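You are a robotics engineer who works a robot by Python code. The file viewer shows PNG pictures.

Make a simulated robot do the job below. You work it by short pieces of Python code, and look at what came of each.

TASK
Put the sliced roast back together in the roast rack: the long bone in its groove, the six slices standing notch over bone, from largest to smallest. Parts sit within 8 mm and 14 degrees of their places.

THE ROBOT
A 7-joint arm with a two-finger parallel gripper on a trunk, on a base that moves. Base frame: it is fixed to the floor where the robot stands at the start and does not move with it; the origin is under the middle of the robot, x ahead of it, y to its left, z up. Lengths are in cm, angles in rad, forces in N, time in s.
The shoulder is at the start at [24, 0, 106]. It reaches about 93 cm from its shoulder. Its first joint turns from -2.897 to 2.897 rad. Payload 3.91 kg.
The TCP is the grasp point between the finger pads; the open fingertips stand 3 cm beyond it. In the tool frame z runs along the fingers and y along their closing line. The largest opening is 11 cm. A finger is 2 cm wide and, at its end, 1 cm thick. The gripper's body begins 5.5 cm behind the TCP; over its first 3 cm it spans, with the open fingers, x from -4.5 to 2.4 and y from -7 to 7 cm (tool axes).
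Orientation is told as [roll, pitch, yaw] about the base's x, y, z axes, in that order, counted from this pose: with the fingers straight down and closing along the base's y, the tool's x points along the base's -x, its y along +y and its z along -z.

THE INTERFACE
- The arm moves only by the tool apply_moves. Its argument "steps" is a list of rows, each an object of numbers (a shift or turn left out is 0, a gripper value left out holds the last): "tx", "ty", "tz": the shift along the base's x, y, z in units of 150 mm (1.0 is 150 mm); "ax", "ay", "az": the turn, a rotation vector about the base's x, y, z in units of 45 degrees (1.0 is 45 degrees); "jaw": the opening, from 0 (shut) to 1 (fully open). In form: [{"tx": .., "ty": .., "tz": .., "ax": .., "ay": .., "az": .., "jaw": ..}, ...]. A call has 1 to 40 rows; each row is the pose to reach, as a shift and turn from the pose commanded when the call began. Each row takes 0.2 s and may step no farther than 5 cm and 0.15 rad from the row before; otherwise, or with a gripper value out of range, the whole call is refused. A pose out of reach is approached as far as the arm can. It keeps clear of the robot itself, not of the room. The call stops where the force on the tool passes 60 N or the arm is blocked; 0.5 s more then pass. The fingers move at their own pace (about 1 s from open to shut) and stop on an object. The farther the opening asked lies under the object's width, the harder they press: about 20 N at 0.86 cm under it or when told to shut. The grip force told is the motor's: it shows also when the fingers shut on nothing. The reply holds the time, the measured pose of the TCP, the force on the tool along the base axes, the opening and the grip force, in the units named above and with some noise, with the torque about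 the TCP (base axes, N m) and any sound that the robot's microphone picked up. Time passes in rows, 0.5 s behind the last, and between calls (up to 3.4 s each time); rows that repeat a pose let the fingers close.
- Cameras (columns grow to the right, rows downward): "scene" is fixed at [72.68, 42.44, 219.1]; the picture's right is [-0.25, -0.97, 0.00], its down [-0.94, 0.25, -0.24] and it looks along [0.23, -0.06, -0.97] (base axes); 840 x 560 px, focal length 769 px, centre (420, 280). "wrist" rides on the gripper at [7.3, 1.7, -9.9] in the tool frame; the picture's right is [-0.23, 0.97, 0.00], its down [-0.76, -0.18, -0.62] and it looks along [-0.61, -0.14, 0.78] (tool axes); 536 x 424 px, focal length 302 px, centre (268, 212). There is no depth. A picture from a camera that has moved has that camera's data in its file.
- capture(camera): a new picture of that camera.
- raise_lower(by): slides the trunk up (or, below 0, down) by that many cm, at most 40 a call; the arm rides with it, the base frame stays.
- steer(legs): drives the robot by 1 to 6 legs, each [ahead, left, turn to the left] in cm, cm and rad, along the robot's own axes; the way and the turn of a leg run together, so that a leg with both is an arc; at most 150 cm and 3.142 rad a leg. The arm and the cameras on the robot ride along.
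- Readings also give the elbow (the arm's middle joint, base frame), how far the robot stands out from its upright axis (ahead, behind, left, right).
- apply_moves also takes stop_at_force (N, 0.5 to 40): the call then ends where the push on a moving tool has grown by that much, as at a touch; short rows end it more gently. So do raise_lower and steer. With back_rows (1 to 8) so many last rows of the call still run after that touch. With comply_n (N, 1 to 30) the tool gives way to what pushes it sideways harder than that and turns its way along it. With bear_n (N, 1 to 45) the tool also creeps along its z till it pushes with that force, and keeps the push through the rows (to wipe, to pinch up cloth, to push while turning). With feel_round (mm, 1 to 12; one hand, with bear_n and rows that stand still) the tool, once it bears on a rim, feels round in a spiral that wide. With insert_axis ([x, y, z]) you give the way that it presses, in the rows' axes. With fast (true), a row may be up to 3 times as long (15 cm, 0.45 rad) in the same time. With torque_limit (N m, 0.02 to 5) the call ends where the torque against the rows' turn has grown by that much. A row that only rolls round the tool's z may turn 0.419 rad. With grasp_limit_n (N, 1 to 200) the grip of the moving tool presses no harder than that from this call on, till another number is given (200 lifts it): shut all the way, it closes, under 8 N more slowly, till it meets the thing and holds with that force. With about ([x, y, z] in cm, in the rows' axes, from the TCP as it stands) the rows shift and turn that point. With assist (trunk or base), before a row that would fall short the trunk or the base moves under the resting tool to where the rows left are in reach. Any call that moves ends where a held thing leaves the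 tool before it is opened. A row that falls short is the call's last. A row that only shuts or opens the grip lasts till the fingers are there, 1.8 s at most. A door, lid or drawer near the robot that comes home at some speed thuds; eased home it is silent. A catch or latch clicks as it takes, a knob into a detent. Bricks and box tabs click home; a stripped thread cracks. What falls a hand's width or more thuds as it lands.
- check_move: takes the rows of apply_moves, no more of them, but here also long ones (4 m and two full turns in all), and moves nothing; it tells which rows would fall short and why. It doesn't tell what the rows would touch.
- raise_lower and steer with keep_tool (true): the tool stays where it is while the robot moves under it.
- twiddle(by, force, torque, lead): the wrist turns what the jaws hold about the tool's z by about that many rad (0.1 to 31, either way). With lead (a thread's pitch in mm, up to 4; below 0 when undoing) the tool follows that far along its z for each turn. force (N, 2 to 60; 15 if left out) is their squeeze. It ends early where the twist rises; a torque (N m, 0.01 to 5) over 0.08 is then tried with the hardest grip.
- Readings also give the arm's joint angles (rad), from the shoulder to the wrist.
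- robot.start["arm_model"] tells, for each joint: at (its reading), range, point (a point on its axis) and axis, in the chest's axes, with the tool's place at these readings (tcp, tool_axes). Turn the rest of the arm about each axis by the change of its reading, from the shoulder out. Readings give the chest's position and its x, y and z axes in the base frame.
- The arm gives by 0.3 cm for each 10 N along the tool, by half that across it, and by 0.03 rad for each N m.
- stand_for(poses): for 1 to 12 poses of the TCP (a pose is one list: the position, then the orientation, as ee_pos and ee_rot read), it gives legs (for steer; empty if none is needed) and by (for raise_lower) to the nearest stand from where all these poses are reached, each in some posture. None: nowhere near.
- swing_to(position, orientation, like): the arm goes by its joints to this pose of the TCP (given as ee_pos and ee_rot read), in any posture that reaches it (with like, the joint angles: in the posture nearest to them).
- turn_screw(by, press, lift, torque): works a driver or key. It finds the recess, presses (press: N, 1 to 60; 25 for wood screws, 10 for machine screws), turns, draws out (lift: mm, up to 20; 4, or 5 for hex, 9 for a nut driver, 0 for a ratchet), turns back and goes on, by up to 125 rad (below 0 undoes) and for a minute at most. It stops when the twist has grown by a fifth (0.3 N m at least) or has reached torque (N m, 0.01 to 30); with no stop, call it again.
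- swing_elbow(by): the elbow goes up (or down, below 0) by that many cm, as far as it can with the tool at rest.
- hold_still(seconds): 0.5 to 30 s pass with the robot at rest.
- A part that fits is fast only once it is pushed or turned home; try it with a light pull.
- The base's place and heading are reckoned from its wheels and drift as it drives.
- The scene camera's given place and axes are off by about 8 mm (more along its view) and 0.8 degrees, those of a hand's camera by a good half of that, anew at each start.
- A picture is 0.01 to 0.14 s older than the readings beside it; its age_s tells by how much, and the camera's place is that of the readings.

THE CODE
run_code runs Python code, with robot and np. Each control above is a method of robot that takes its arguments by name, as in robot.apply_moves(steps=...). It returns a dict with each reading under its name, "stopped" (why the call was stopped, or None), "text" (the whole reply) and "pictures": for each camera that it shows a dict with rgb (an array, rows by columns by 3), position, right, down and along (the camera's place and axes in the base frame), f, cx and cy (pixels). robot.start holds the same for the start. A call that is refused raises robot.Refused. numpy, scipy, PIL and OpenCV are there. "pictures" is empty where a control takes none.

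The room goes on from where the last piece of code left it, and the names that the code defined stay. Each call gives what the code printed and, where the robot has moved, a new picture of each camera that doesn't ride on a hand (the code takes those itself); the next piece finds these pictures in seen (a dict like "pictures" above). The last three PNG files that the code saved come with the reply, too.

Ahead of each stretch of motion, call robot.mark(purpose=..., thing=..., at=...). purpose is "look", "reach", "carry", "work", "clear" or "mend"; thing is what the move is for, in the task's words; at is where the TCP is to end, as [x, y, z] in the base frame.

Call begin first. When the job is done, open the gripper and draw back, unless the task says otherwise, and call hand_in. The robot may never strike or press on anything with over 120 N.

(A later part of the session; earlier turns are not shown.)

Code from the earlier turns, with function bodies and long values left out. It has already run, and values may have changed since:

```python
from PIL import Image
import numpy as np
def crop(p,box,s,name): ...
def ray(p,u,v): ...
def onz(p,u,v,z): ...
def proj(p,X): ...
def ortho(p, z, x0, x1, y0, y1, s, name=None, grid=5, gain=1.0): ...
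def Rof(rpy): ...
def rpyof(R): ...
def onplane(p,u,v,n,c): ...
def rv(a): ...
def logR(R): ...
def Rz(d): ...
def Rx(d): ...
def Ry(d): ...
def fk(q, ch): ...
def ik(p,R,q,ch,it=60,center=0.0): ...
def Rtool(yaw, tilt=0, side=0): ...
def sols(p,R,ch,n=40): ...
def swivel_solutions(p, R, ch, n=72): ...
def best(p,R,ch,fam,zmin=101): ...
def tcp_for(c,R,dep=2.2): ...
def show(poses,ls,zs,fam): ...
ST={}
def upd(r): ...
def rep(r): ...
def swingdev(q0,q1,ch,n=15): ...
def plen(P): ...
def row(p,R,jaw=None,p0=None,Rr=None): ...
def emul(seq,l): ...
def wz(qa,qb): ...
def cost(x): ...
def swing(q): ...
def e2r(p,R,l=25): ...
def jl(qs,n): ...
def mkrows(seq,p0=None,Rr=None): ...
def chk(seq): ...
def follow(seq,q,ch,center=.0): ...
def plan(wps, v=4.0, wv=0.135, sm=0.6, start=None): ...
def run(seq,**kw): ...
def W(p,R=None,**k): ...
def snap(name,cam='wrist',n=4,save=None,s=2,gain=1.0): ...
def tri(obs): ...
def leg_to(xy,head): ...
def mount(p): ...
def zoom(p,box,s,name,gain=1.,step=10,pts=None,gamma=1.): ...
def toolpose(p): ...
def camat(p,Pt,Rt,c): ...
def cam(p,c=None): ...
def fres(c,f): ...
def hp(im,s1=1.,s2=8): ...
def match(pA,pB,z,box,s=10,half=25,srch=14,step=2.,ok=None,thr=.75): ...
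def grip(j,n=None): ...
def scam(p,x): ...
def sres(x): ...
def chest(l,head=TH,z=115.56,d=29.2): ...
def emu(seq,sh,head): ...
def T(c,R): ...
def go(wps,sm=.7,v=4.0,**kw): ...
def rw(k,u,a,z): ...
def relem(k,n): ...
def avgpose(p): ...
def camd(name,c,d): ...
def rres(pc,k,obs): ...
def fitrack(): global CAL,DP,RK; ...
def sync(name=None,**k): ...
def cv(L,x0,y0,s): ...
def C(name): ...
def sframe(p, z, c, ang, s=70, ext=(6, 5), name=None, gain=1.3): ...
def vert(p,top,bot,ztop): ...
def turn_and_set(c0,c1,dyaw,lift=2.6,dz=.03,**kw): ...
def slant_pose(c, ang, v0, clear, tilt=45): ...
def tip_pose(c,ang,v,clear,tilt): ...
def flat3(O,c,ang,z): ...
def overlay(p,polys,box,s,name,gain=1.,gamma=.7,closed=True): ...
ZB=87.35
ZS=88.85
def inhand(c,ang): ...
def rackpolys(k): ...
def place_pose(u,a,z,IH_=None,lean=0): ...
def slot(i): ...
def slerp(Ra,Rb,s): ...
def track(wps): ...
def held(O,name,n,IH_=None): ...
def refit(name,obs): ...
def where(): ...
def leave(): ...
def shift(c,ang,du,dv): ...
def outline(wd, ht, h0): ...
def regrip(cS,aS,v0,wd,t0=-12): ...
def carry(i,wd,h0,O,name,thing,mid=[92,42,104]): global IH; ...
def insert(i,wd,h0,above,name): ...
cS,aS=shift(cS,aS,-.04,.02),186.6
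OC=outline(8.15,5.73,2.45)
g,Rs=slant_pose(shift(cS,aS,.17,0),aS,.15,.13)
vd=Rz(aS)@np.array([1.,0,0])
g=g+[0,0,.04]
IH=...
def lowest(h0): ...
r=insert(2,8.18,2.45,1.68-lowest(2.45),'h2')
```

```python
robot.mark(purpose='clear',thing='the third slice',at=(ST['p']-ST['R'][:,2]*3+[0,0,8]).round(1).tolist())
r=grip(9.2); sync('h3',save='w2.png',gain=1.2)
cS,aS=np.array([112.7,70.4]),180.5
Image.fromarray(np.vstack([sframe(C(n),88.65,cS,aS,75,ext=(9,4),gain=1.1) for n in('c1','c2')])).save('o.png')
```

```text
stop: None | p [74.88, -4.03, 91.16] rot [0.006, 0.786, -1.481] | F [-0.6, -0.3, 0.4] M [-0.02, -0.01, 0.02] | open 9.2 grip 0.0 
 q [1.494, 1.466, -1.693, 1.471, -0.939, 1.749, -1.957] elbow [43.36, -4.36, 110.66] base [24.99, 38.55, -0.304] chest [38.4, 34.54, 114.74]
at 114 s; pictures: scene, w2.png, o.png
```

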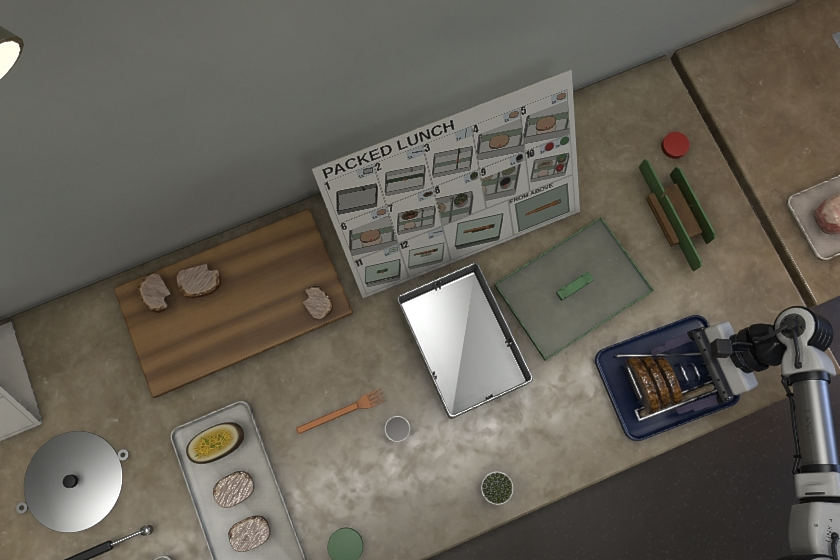

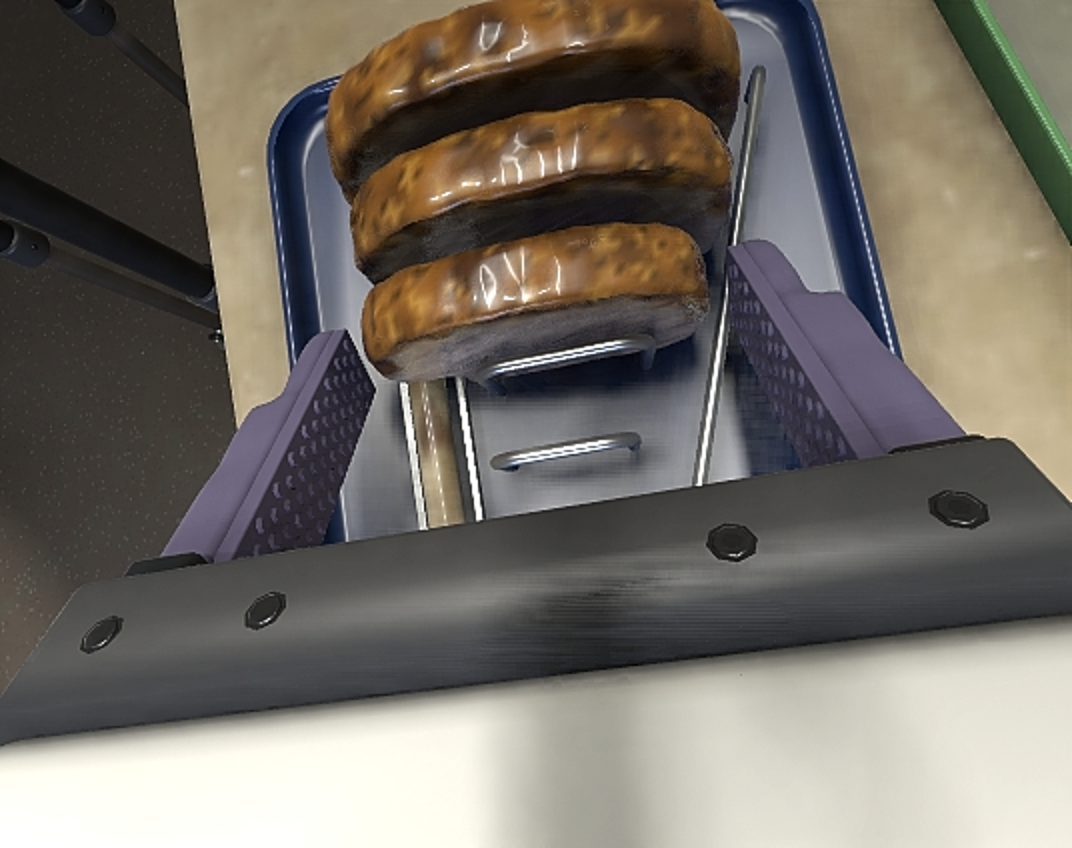

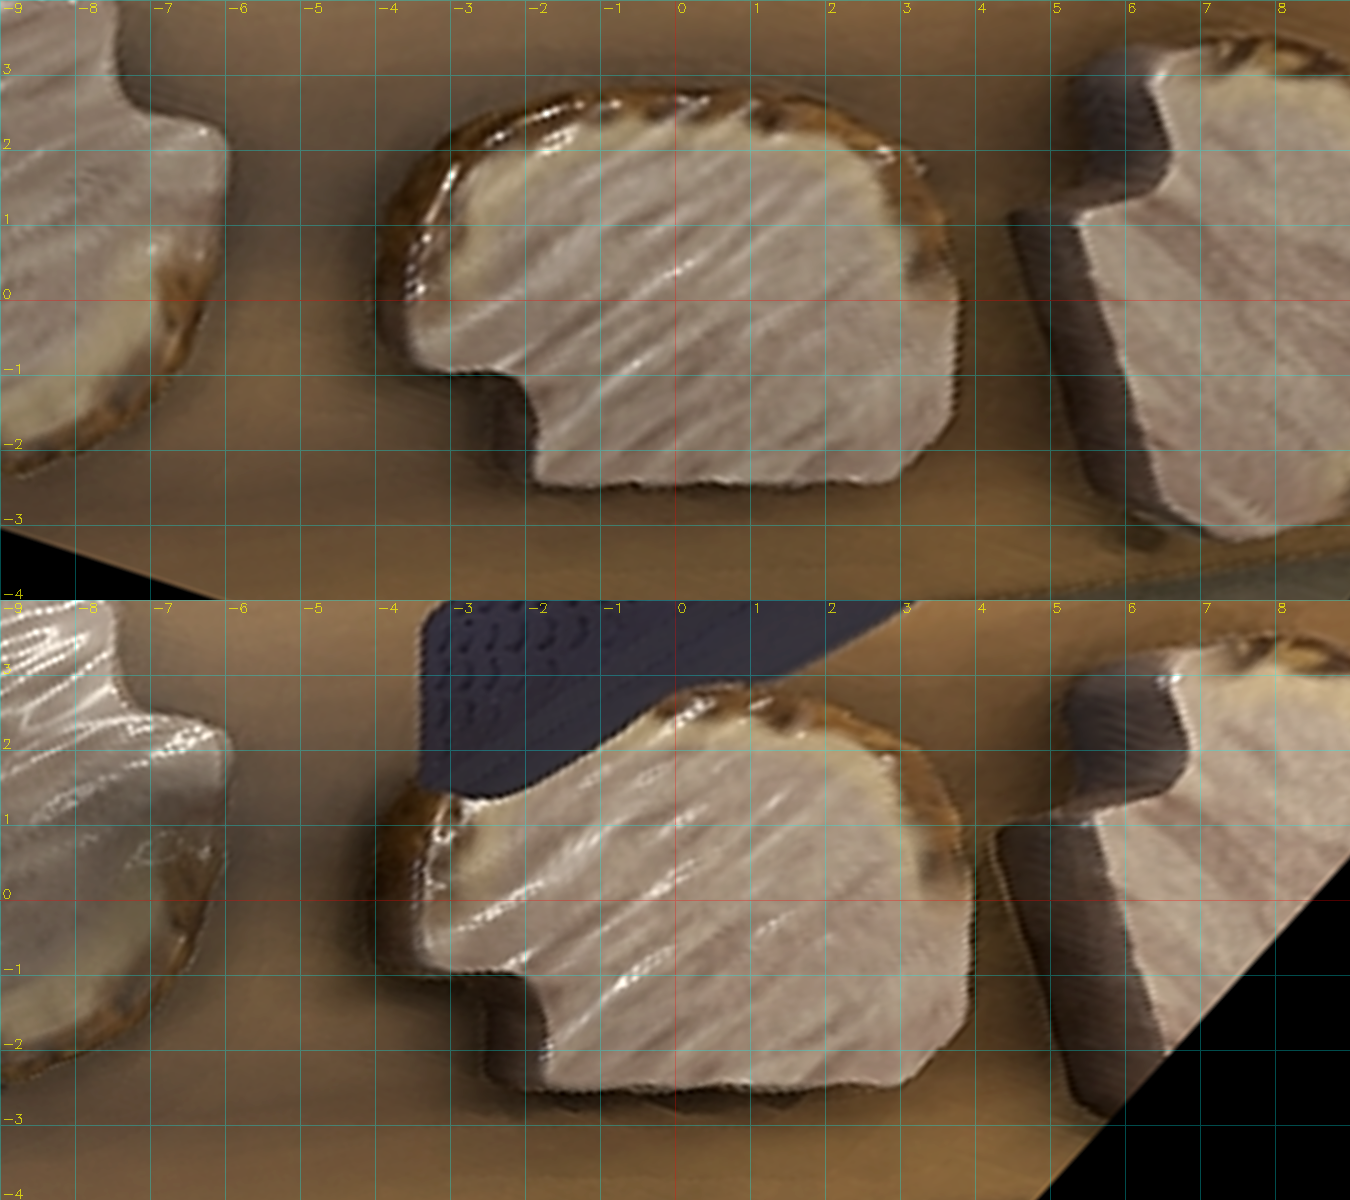

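```python
cS,aS=np.array([112.7,70.4]),180.7; OD=outline(7.4,5.27,2.47)
g,Rs=slant_pose(shift(cS,aS,-.12,0),aS,.05,.17); pv=g-Rs[:,2]*2.9
wp,p0,R_=leave()
wp+=[W([81,15,104],slerp(R_,Rs,.25)),W([97,54,102],slerp(R_,Rs,.85),jaw=8.1),W(pv-Rs[:,2]*2.5+[0,0,1],Rs),W(pv,Rs,v=1.6)]
track(wp)
robot.mark(purpose='reach',thing='the fourth slice',at=g.round(1).tolist())
r=go(wp,sm=.8); sync('i1',save='w.png',gain=1.2); print(ST['p'],pv)
overlay(C('i1'),[(flat3(OD,cS,aS,z),(0,200,255)) for z in(ZB,ZS)],(150,60,430,220),5,'z1.png',1.2,.7)
```

```text
[ 1.49  1.5  -1.69  1.45 -0.9   1.76 -1.97] el [ 44.  -4. 112.] wr [ 76. -19. 107.] tcp [75. -5. 93.]
[ 1.5   1.65 -1.61  1.52 -0.78  1.79 -1.92] el [ 43.  -4. 117.] wr [ 77. -17. 116.] tcp [ 76.  -4. 101.]
[ 1.47  1.69 -1.48  2.   -0.9   1.48 -1.76] el [ 44.  -4. 119.] wr [ 80.   1. 121.] tcp [ 80.  11. 103.]
[ 1.18  1.75 -1.42  2.25 -1.21  1.25 -1.53] el [ 54.  -3. 122.] wr [ 83.  19. 123.] tcp [ 85.  26. 103.]
[ 0.69  1.84 -1.49  2.25 -1.63  1.24 -1.28] el [ 70.   5. 124.] wr [ 84.  38. 122.] tcp [ 91.  40. 103.]
[ 0.17  1.84 -1.64  2.02 -1.97  1.36 -1.28] el [ 80.  19. 124.] wr [ 86.  54. 118.] tcp [ 98.  55. 102.]
[-0.23  1.72 -1.81  1.56 -2.19  1.31 -1.45] el [ 84.  32. 119.] wr [ 91.  67. 111.] tcp [105.  67.  96.]
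[-0.36  1.64 -1.87  1.33 -2.25  1.22 -1.53] el [ 84.  37. 116.] wr [ 95.  70. 107.] tcp [109.  70.  92.]
31 rows
stop: None | p [109.2, 70.21, 92.36] rot [0.001, -0.786, 0.005] | F [0.7, -1.3, -0.3] M [0.02, -0.01, -0.01] | open 8.1 grip 0.1 
 q [-0.386, 1.705, -1.969, 1.321, -2.176, 1.159, -1.482] elbow [83.26, 37.74, 118.36] base [24.99, 38.55, -0.304] chest [38.36, 34.55, 114.77]
[109.16309704  70.22744766  92.34419959] [109.18690512  70.23706836  92.39903679]
at 120 s; pictures: scene, w.png, z1.png
```

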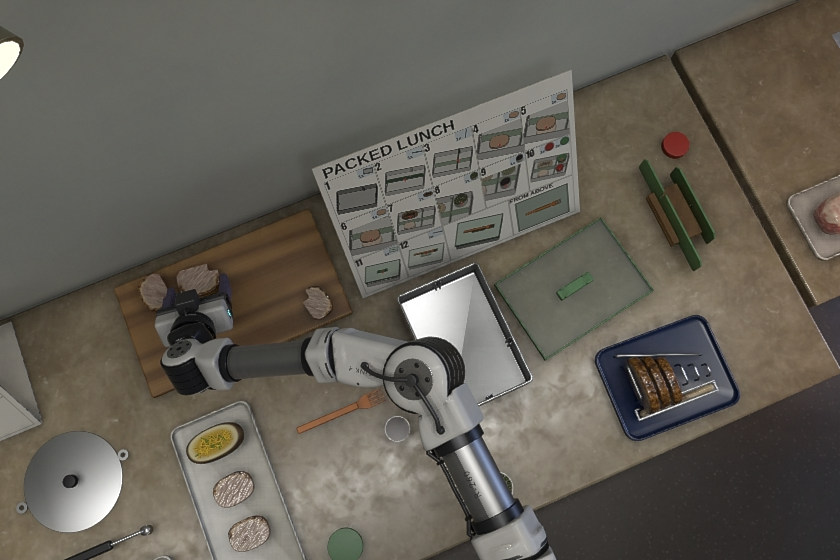

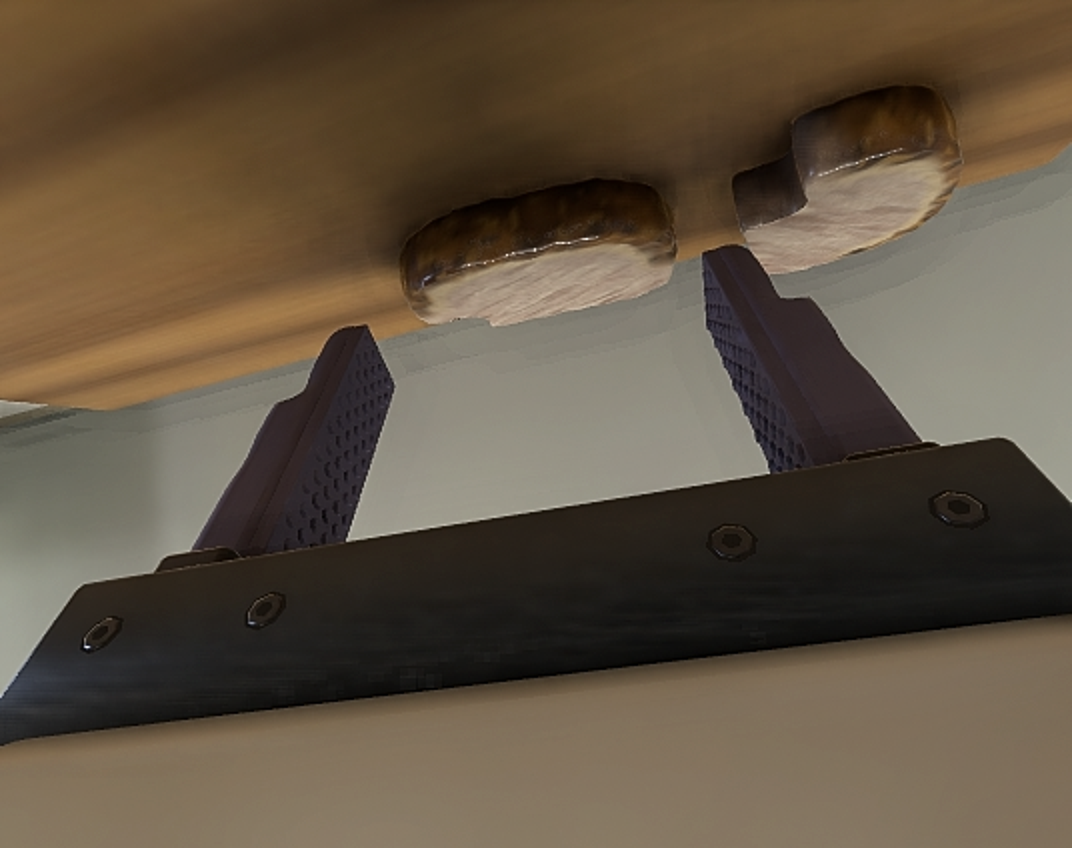

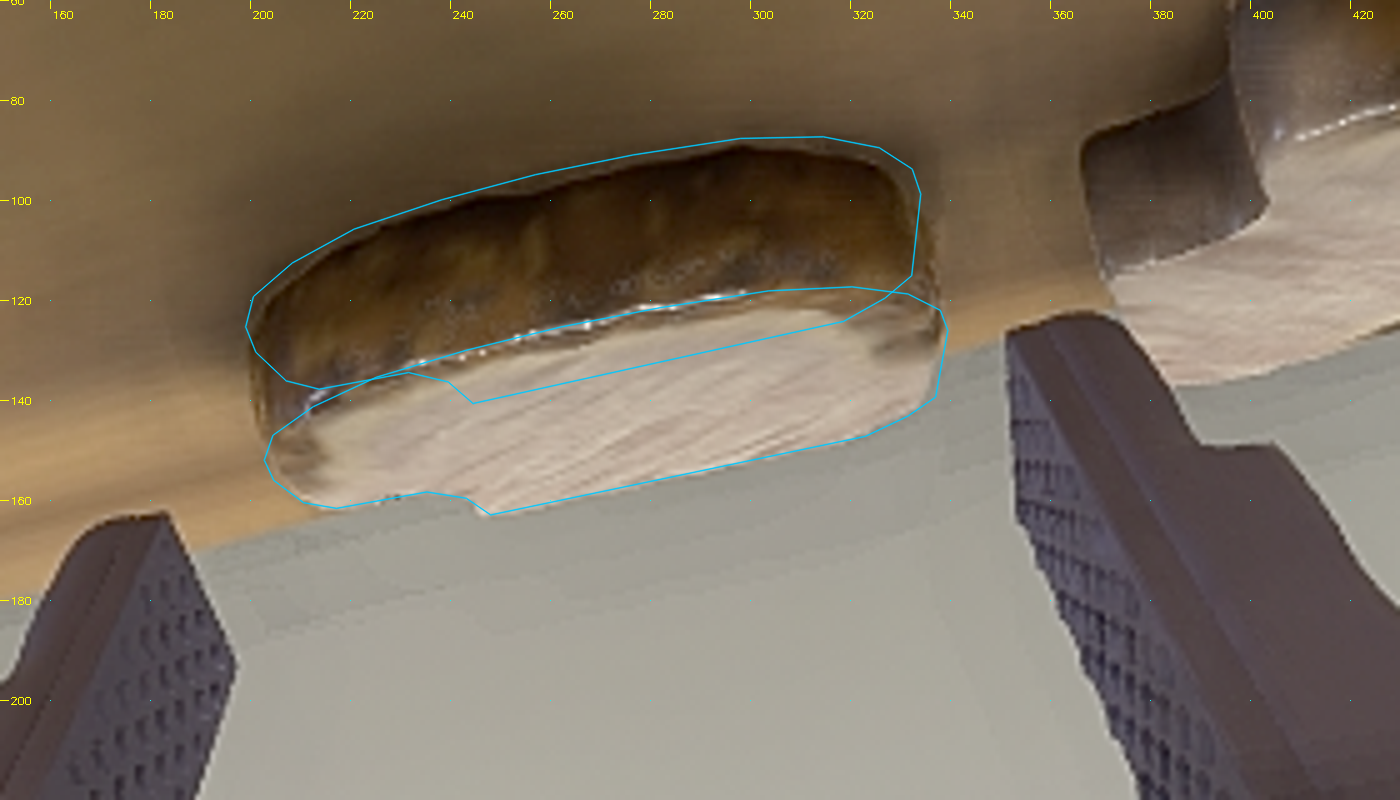

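```python
r=go([W(g-Rs[:,2]*1.2,Rs,v=.5),W(g,Rs,v=.45)],sm=.4,stop_at_force=4)
sync('i2',save='w.png',gain=1.2); print((ST['p']-g).round(2))
if not r['stopped'] and abs(ST['p'][2]-g[2])<.18:
    r=grip(0,12); sync('i3'); IH=inhand(cS,aS); print(IH[0]); IH[0][1]=0
    overlay(C('i3'),[(held(OD,'i3',n),(0,200,255)) for n in(-.75,.75)],(145,85,390,220),6,'z1.png',1.3,.7)
```

```text
8 rows
stop: None | p [111.24, 70.2, 90.46] rot [0.001, -0.788, 0.014] | F [0.1, -0.3, -0.2] M [-0.03, -0.01, 0.0] | open 8.1 grip 0.1 
 q [-0.41, 1.66, -1.986, 1.223, -2.187, 1.1, -1.527] elbow [83.53, 38.5, 116.73] base [24.99, 38.55, -0.304] chest [38.36, 34.55, 114.77]
[ 0.   -0.05  0.02]
stop: None | p [111.24, 70.22, 90.46] rot [0.003, -0.788, 0.014] | F [-0.4, 0.2, -0.1] M [-0.02, 0.02, 0.01] | open 7.43 grip 10.6 
 q [-0.41, 1.66, -1.986, 1.225, -2.187, 1.1, -1.525] elbow [83.53, 38.5, 116.73] base [24.99, 38.55, -0.304] chest [38.35, 34.55, 114.77]
[0.57291005 0.14264719 2.63774264]
at 123 s; pictures: scene, w.png, z1.png
```

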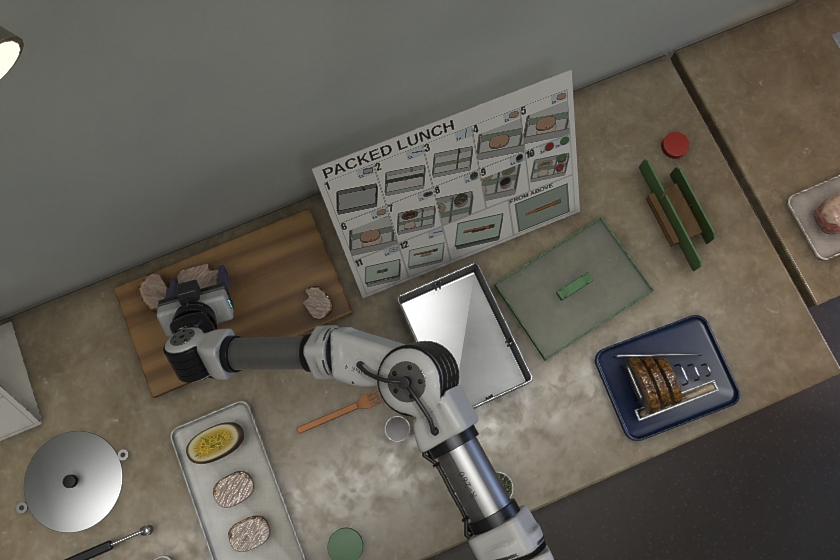

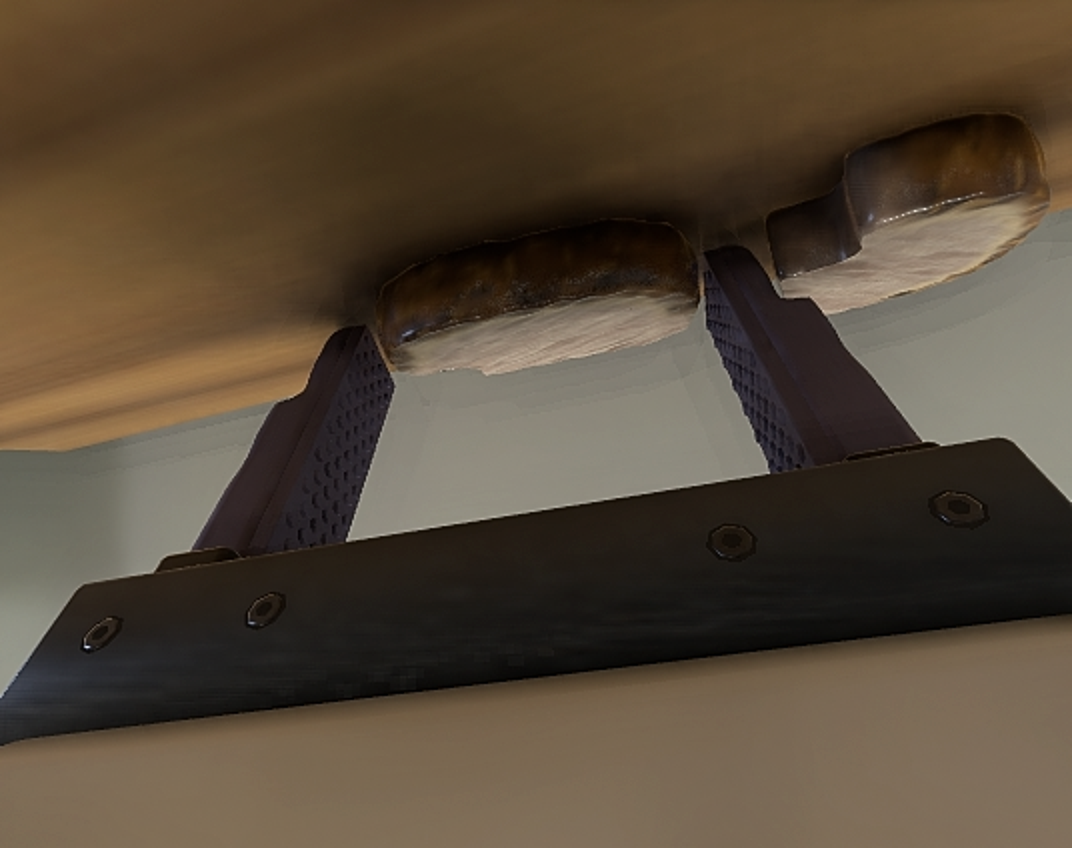

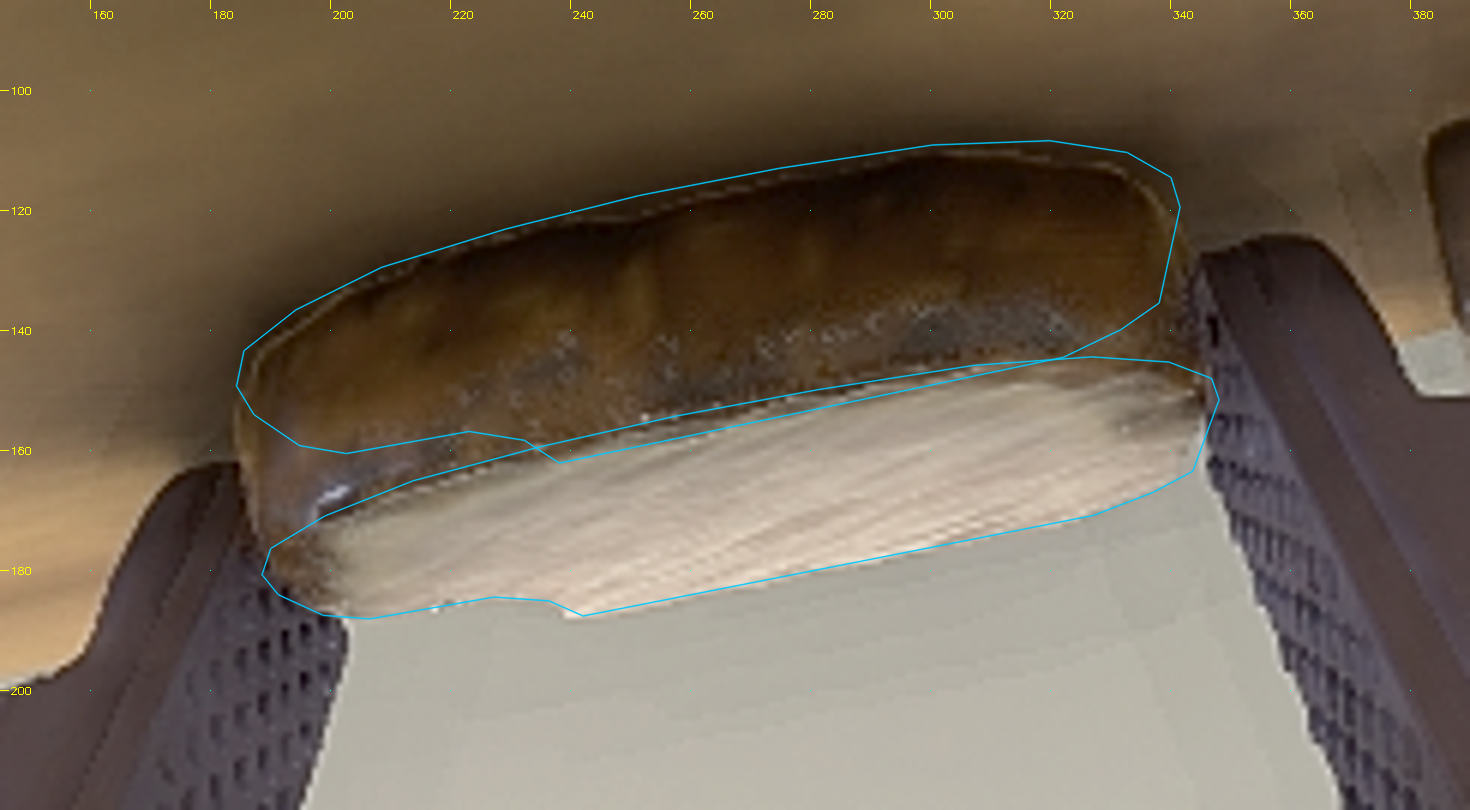

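```python
carry(3,7.42,2.47,OD,'j1','the fourth slice',mid=[92,43,103])
```

```text
30 rows
stop: None | p [74.8, -6.31, 94.74] rot [0.0, 0.78, -1.477] | F [0.0, 0.2, -0.7] M [-0.01, 0.0, -0.01] | open 7.43 grip 10.6 
 q [1.473, 1.501, -1.649, 1.396, -0.92, 1.824, -1.976] elbow [44.0, -4.5, 112.62] base [24.99, 38.55, -0.304] chest [38.33, 34.48, 115.4]
(array([ 3.23, -1.04,  6.73]), array([-0.2,  0.2,  0.5])) goal 3.21 -1.0956350687254854
at 130 s; pictures: scene, z1.png, z2.png
```

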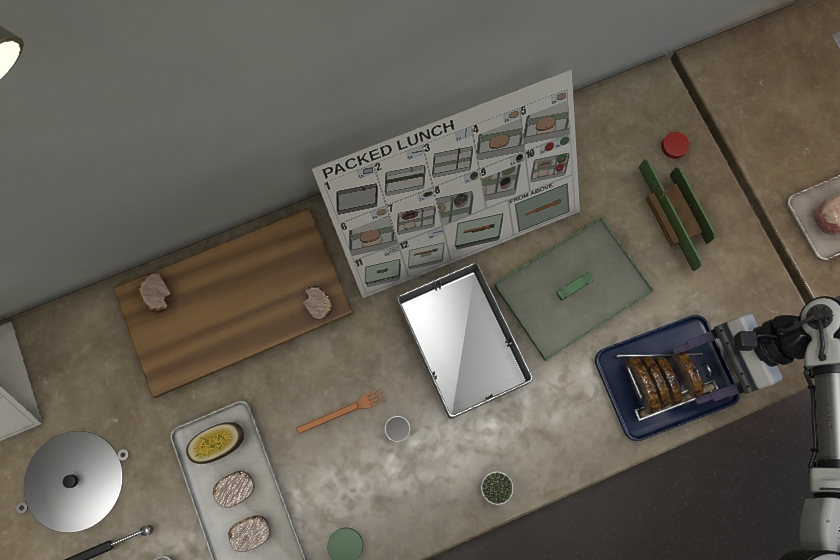

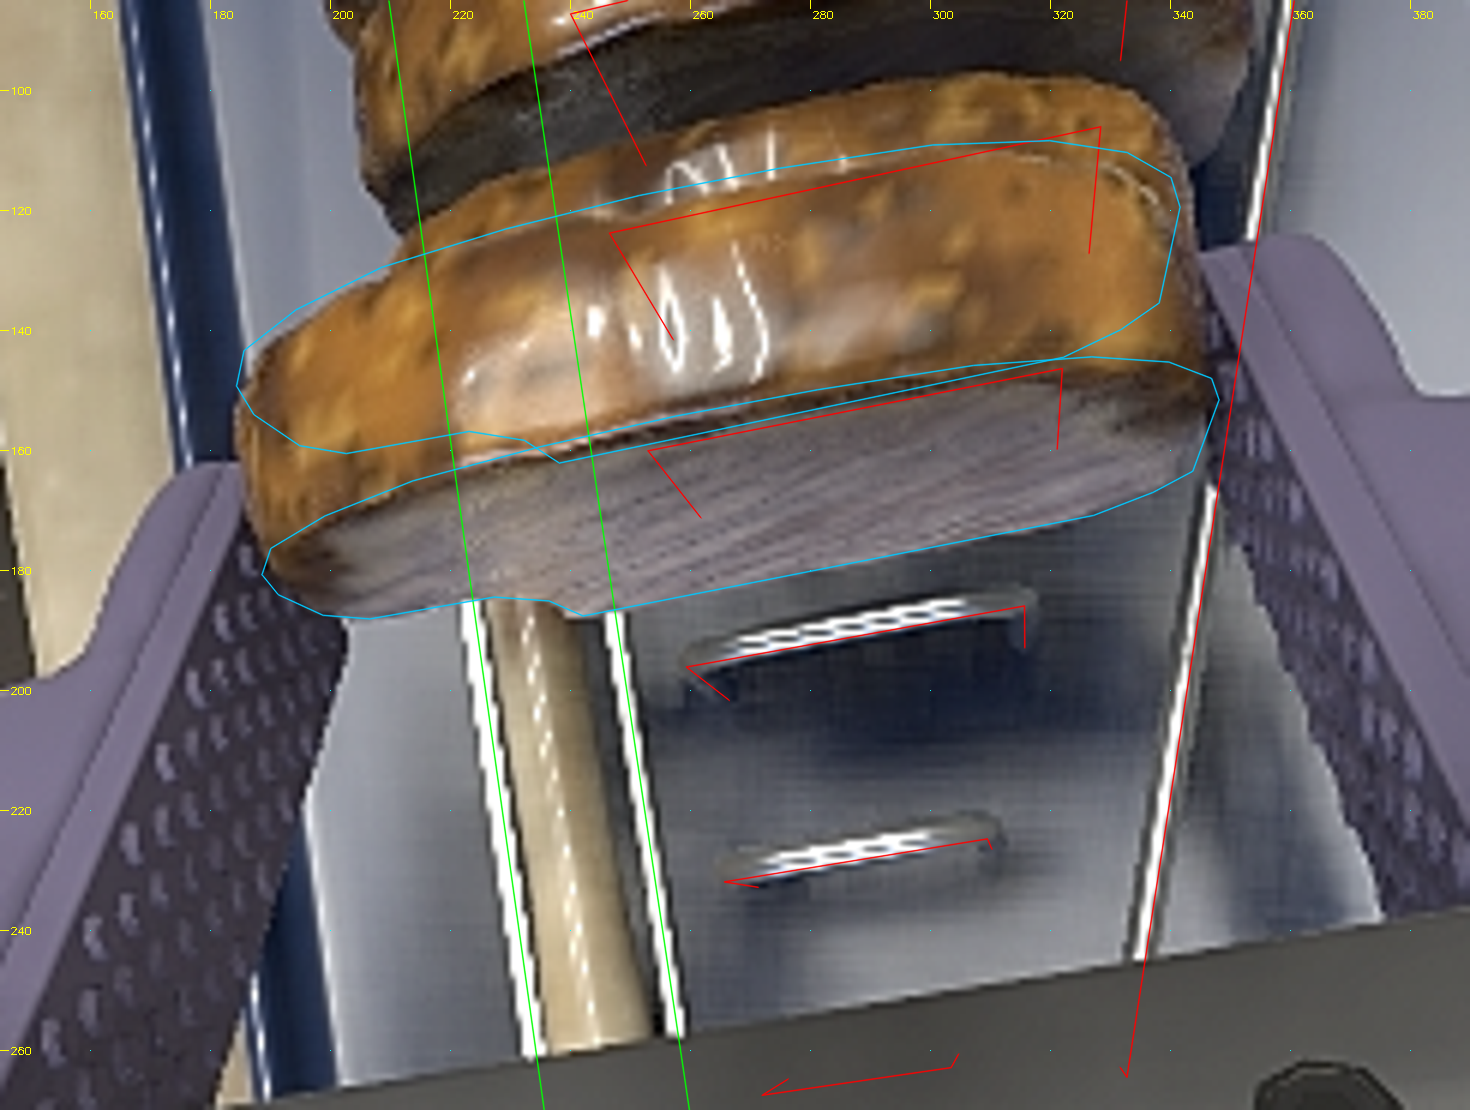

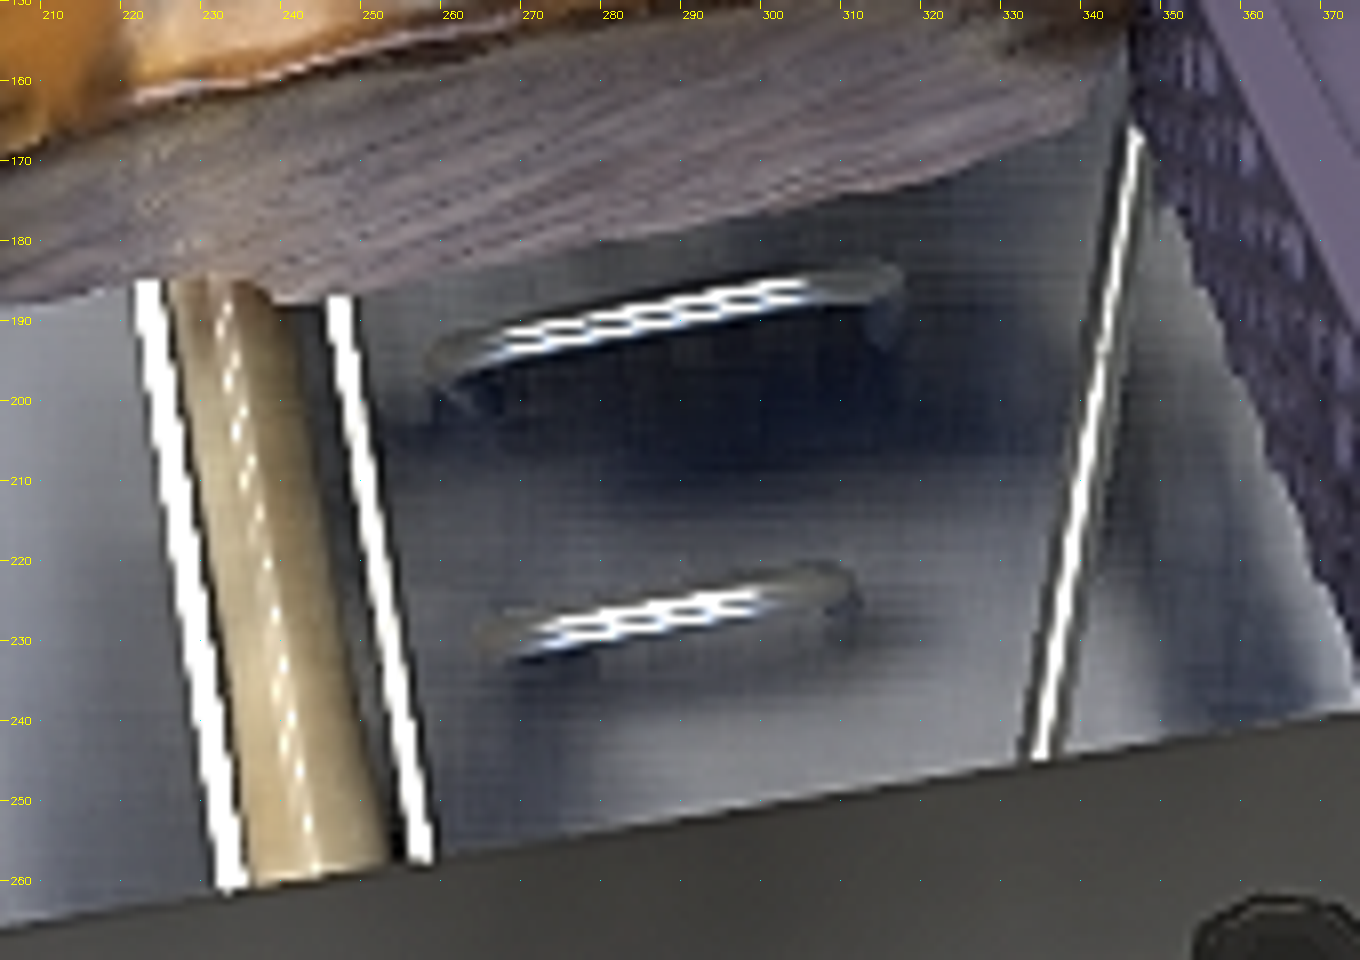

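```python
refit('j1',cv([('T4',520,338),('T4',790,291),('T5',570,629),('T5',740,600),('go',147,288),('go',231,880),('gi',339,303),('gi',421,852),('rt',1134,142),('rt',1041,748)],205,150,8))
print(where(),lowest(2.47))
r=insert(3,7.42,2.47,1.64-lowest(2.47),'j2')
```

```text
rack shift [-0.04  0.1   0.07] res [-0.2  0.1  0.1  0.   0.1  0.1 -0.2 -0.1  0.1 -0. ]
(array([ 3.26, -1.14,  6.73]), array([-0.2,  0.2,  0.5])) 1.1037624820635672
9 rows
stop: None | p [74.8, -6.31, 90.91] rot [0.006, 0.787, -1.486] | F [0.8, 0.2, -0.1] M [0.01, 0.01, -0.02] | open 7.43 grip 10.8 
 q [1.47, 1.445, -1.684, 1.375, -0.965, 1.791, -2.007] elbow [44.25, -3.9, 110.54] base [24.99, 38.55, -0.304] chest [38.33, 34.48, 115.4]
(array([ 3.23, -0.98,  2.95]), array([ 0.3, -0.1, -0.2])) goal 3.21 -1.0956350687254854 3.006237517936433
at 132 s; pictures: scene, w.png
```

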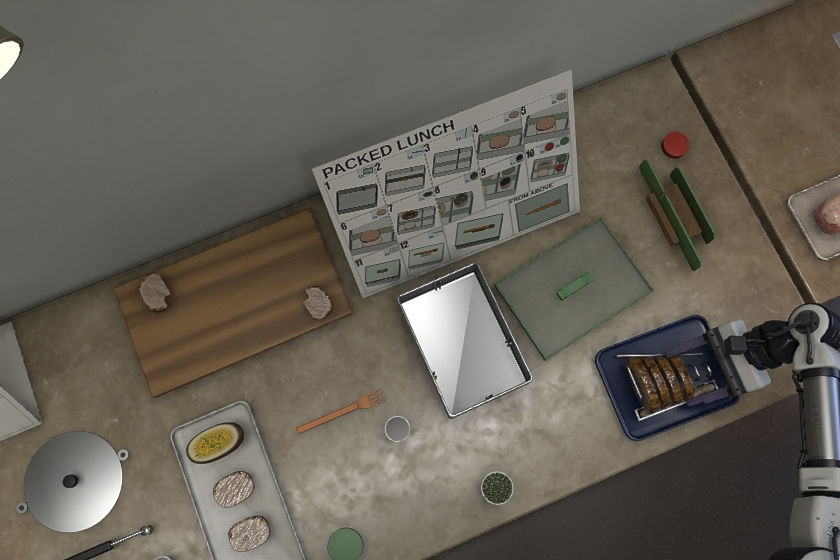

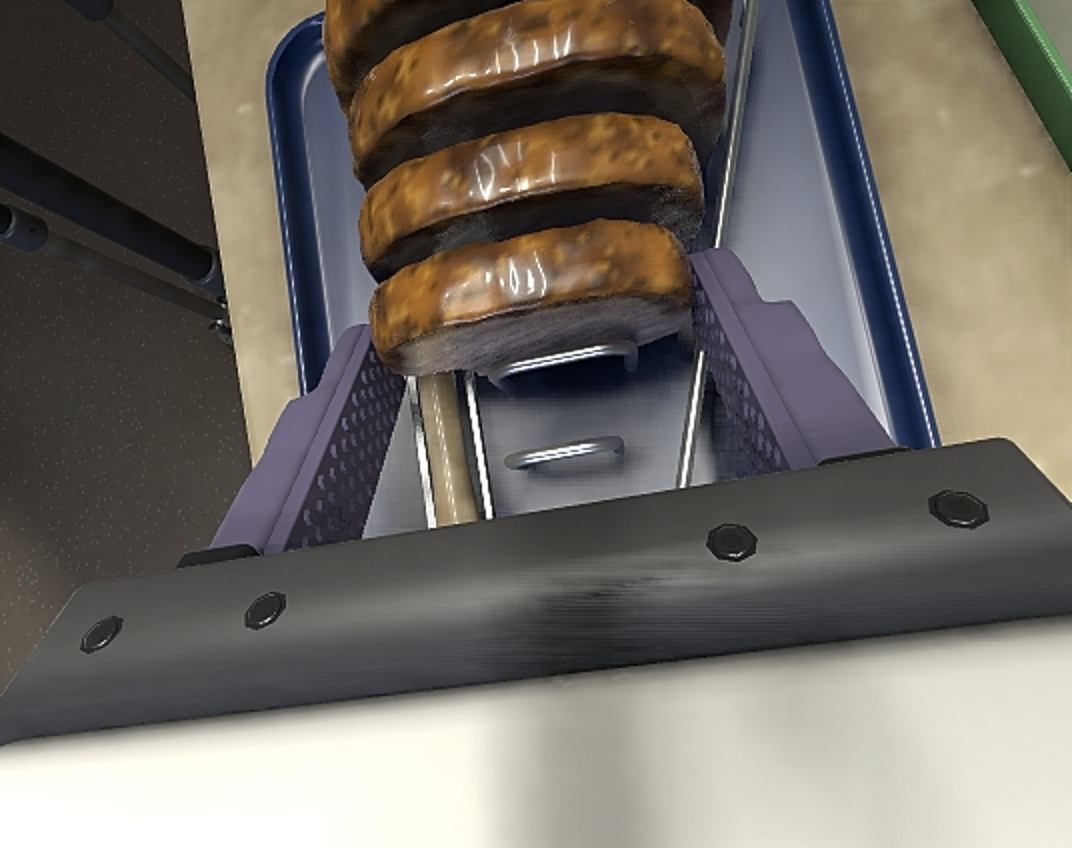

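```python
robot.mark(purpose='clear',thing='the fourth slice',at=(ST['p']-ST['R'][:,2]*3+[0,0,8]).round(1).tolist())
r=grip(8.4); sync('j3',save='w2.png',gain=1.2)
cE,aE=np.array([112.6,78.3]),106.5; cF,aF=np.array([103.6,51.6]),-67.6
Image.fromarray(np.vstack([np.hstack([sframe(C(n),88.85,c,a,80,ext=(4,3.5),gain=1.2) for n in ns]) for c,a,ns in[(cE,aE,('c1','i1')),(cF,aF,('c5','e3'))]])).save('o.png')
for ang,c in[(106.5,[104,61]),(122,[104,61])]:
    g1,R1=slant_pose(cE,aE+90,0,.2,35); g2,R2=slant_pose(np.array(c),ang+90,0,.2,35); g3,R3=slant_pose(np.array(c),ang,0,.2)
    print(ang,chk([(ST['p']+[0,-2,8],ST['R']),([90,35,104],slerp(ST['R'],R1,.5)),(g1+[-2,0,4],R1),(g1,R1),(g2,R2),(g3,R3),([92,42,104],slerp(R3,ST['R'],.42))]),best(g3,R3,ST['ch'],(-1,1)))
```

```text
stop: None | p [74.8, -6.31, 90.91] rot [0.006, 0.787, -1.486] | F [-0.3, -0.5, 0.4] M [-0.03, 0.02, -0.02] | open 8.43 grip 0.0 
 q [1.47, 1.445, -1.684, 1.375, -0.965, 1.791, -2.007] elbow [44.25, -3.9, 110.54] base [24.99, 38.55, -0.304] chest [38.32, 34.49, 115.41]
106.5 every row is in reach (np.float64(0.2624056612909982), np.float64(49.99999999999999), array([-0.71551415,  1.67595524, -2.2762773 ,  0.79367459, -1.51402041,
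        1.74472434, -0.75231657]), array([ 79.81499474,  48.38814993, 116.91898725]))
122 every row is in reach (np.float64(0.3035906514753717), np.float64(49.99999999999999), array([-0.61701384,  1.76521731, -2.26203935,  1.09895923, -1.62870318,
        1.61440303, -0.78414028]), array([ 81.03936642,  45.10672452, 120.16343834]))
at 133 s; pictures: scene, w2.png, o.png
```

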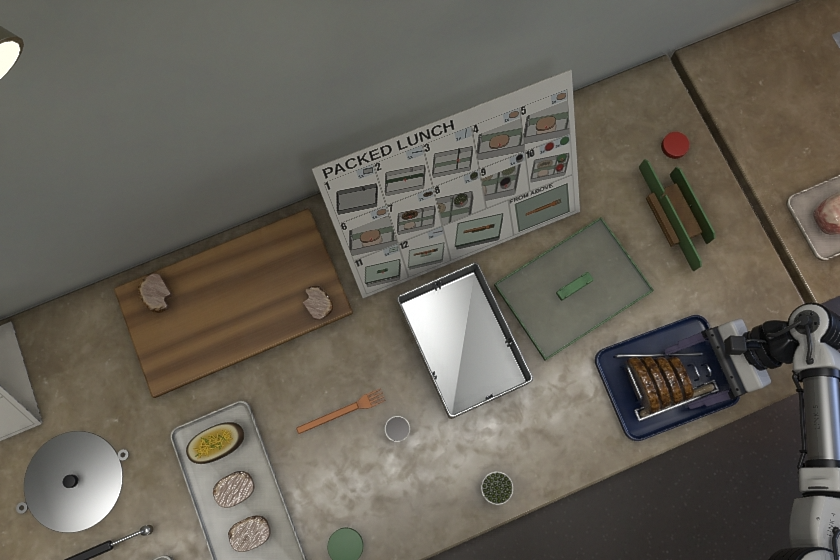

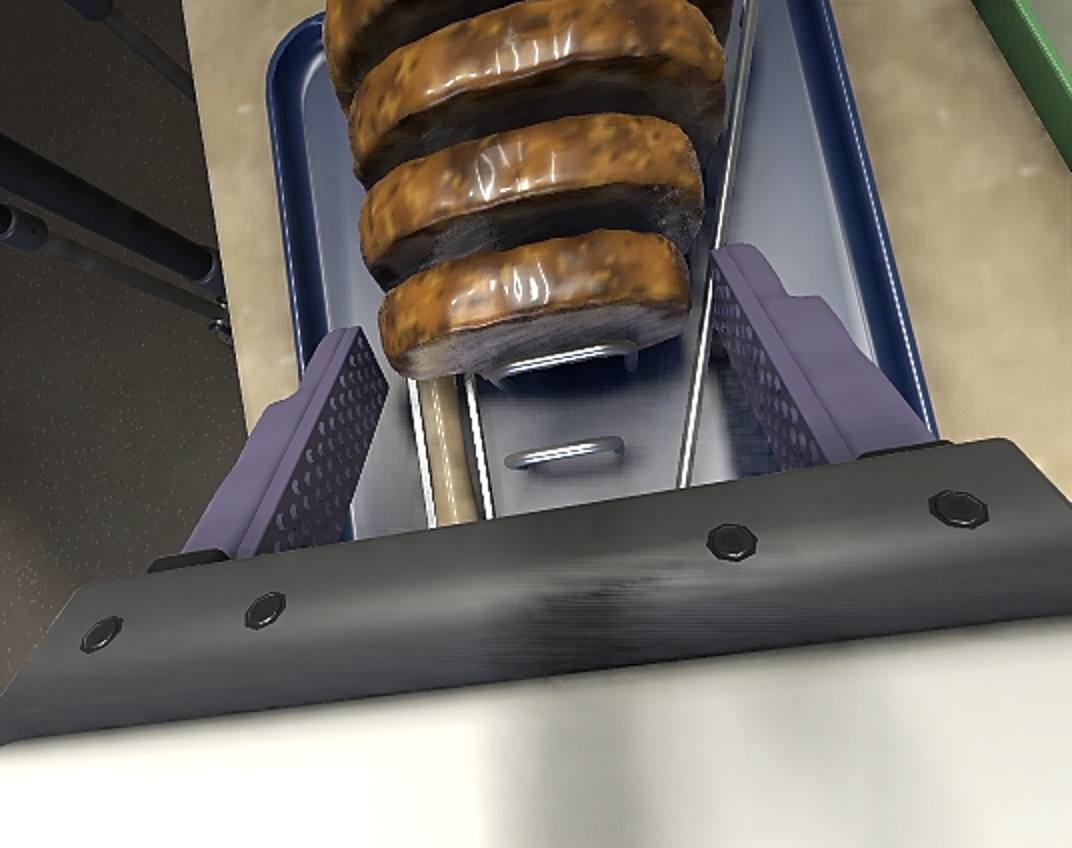

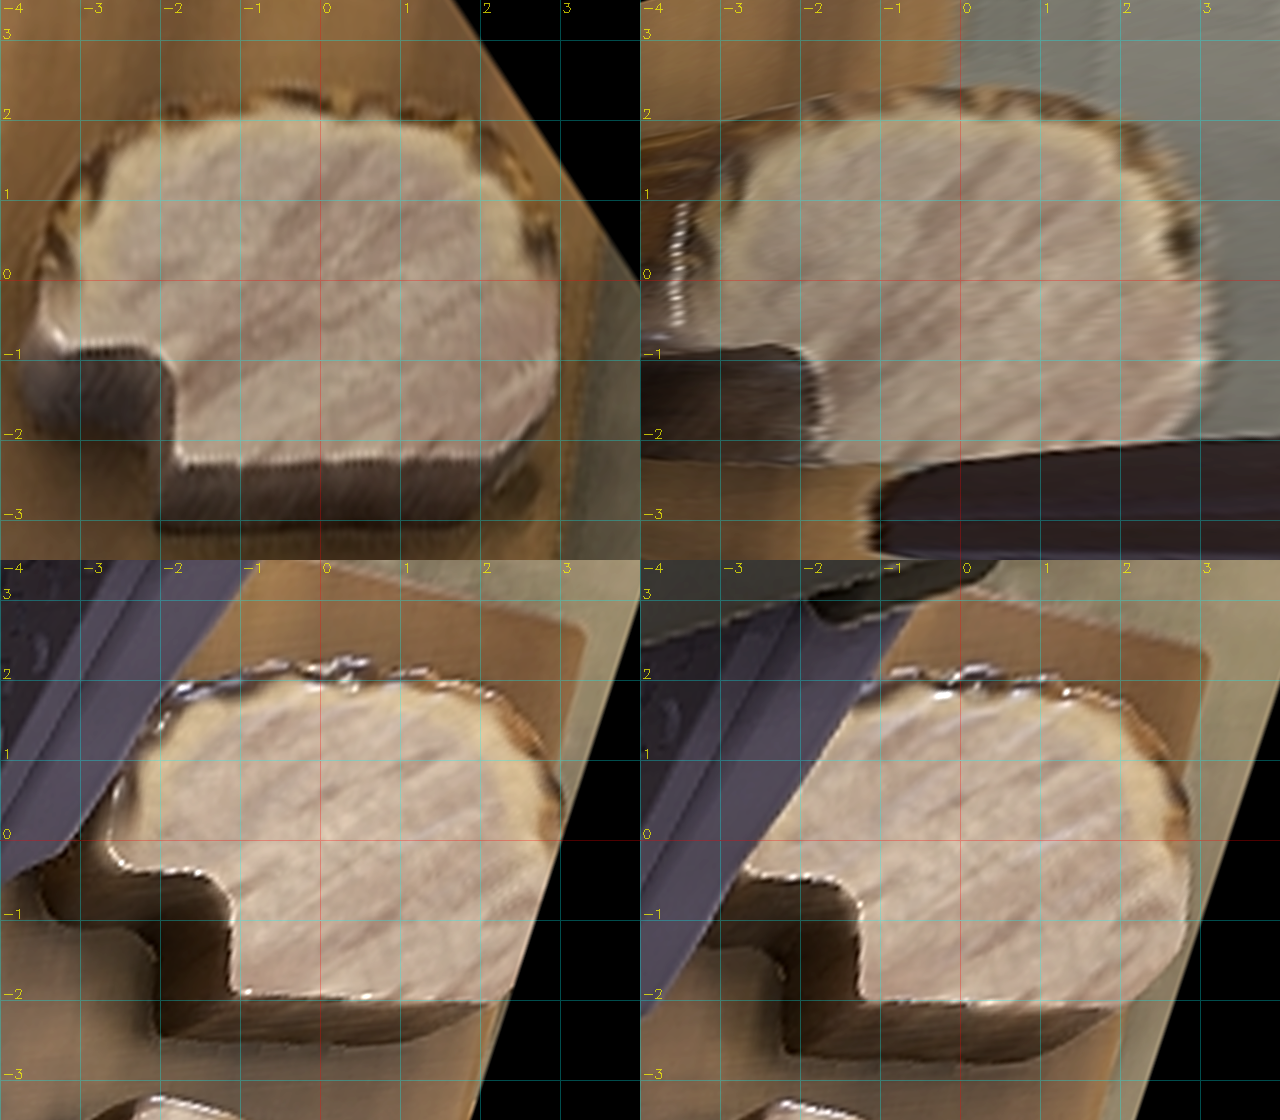

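```python
cE,aE=shift(cE,aE,-.3,.07),107.5; OE=outline(6.65,4.7,2.35)
g,Rs=slant_pose(cE,aE+90,0,.3,33)
wp,p0,R_=leave()
wp+=[W([81,14,104],slerp(R_,Rs,.25)),W([98,58,102],slerp(R_,Rs,.85),jaw=5.9),W(g-Rs[:,2]*5.5+[0,0,.6],Rs),W(g-Rs[:,2]*2.2,Rs,v=2),W(g,Rs,v=.9)]
robot.mark(purpose='reach',thing='the fifth slice',at=g.round(1).tolist())
r=go(wp,sm=.7); sync('k1',save='w.png',gain=1.2); print((ST['p']-g).round(2))
overlay(C('k1'),[(flat3(OE,cE,aE,z),(0,200,255)) for z in(ZB,ZS)],(150,60,430,240),5,'z1.png',1.2,.7)
```

```text
35 rows
stop: None | p [111.45, 77.94, 90.77] rot [0.01, -0.577, 0.299] | F [-0.2, -1.3, 0.2] M [0.05, -0.02, 0.0] | open 5.93 grip 0.0 
 q [-0.585, 1.587, -1.89, 0.84, -1.826, 0.97, -2.147] elbow [81.46, 44.74, 115.03] base [24.99, 38.55, -0.304] chest [38.44, 34.45, 115.65]
[-0.   -0.15 -0.04]
at 140 s; pictures: scene, w.png, z1.png
```

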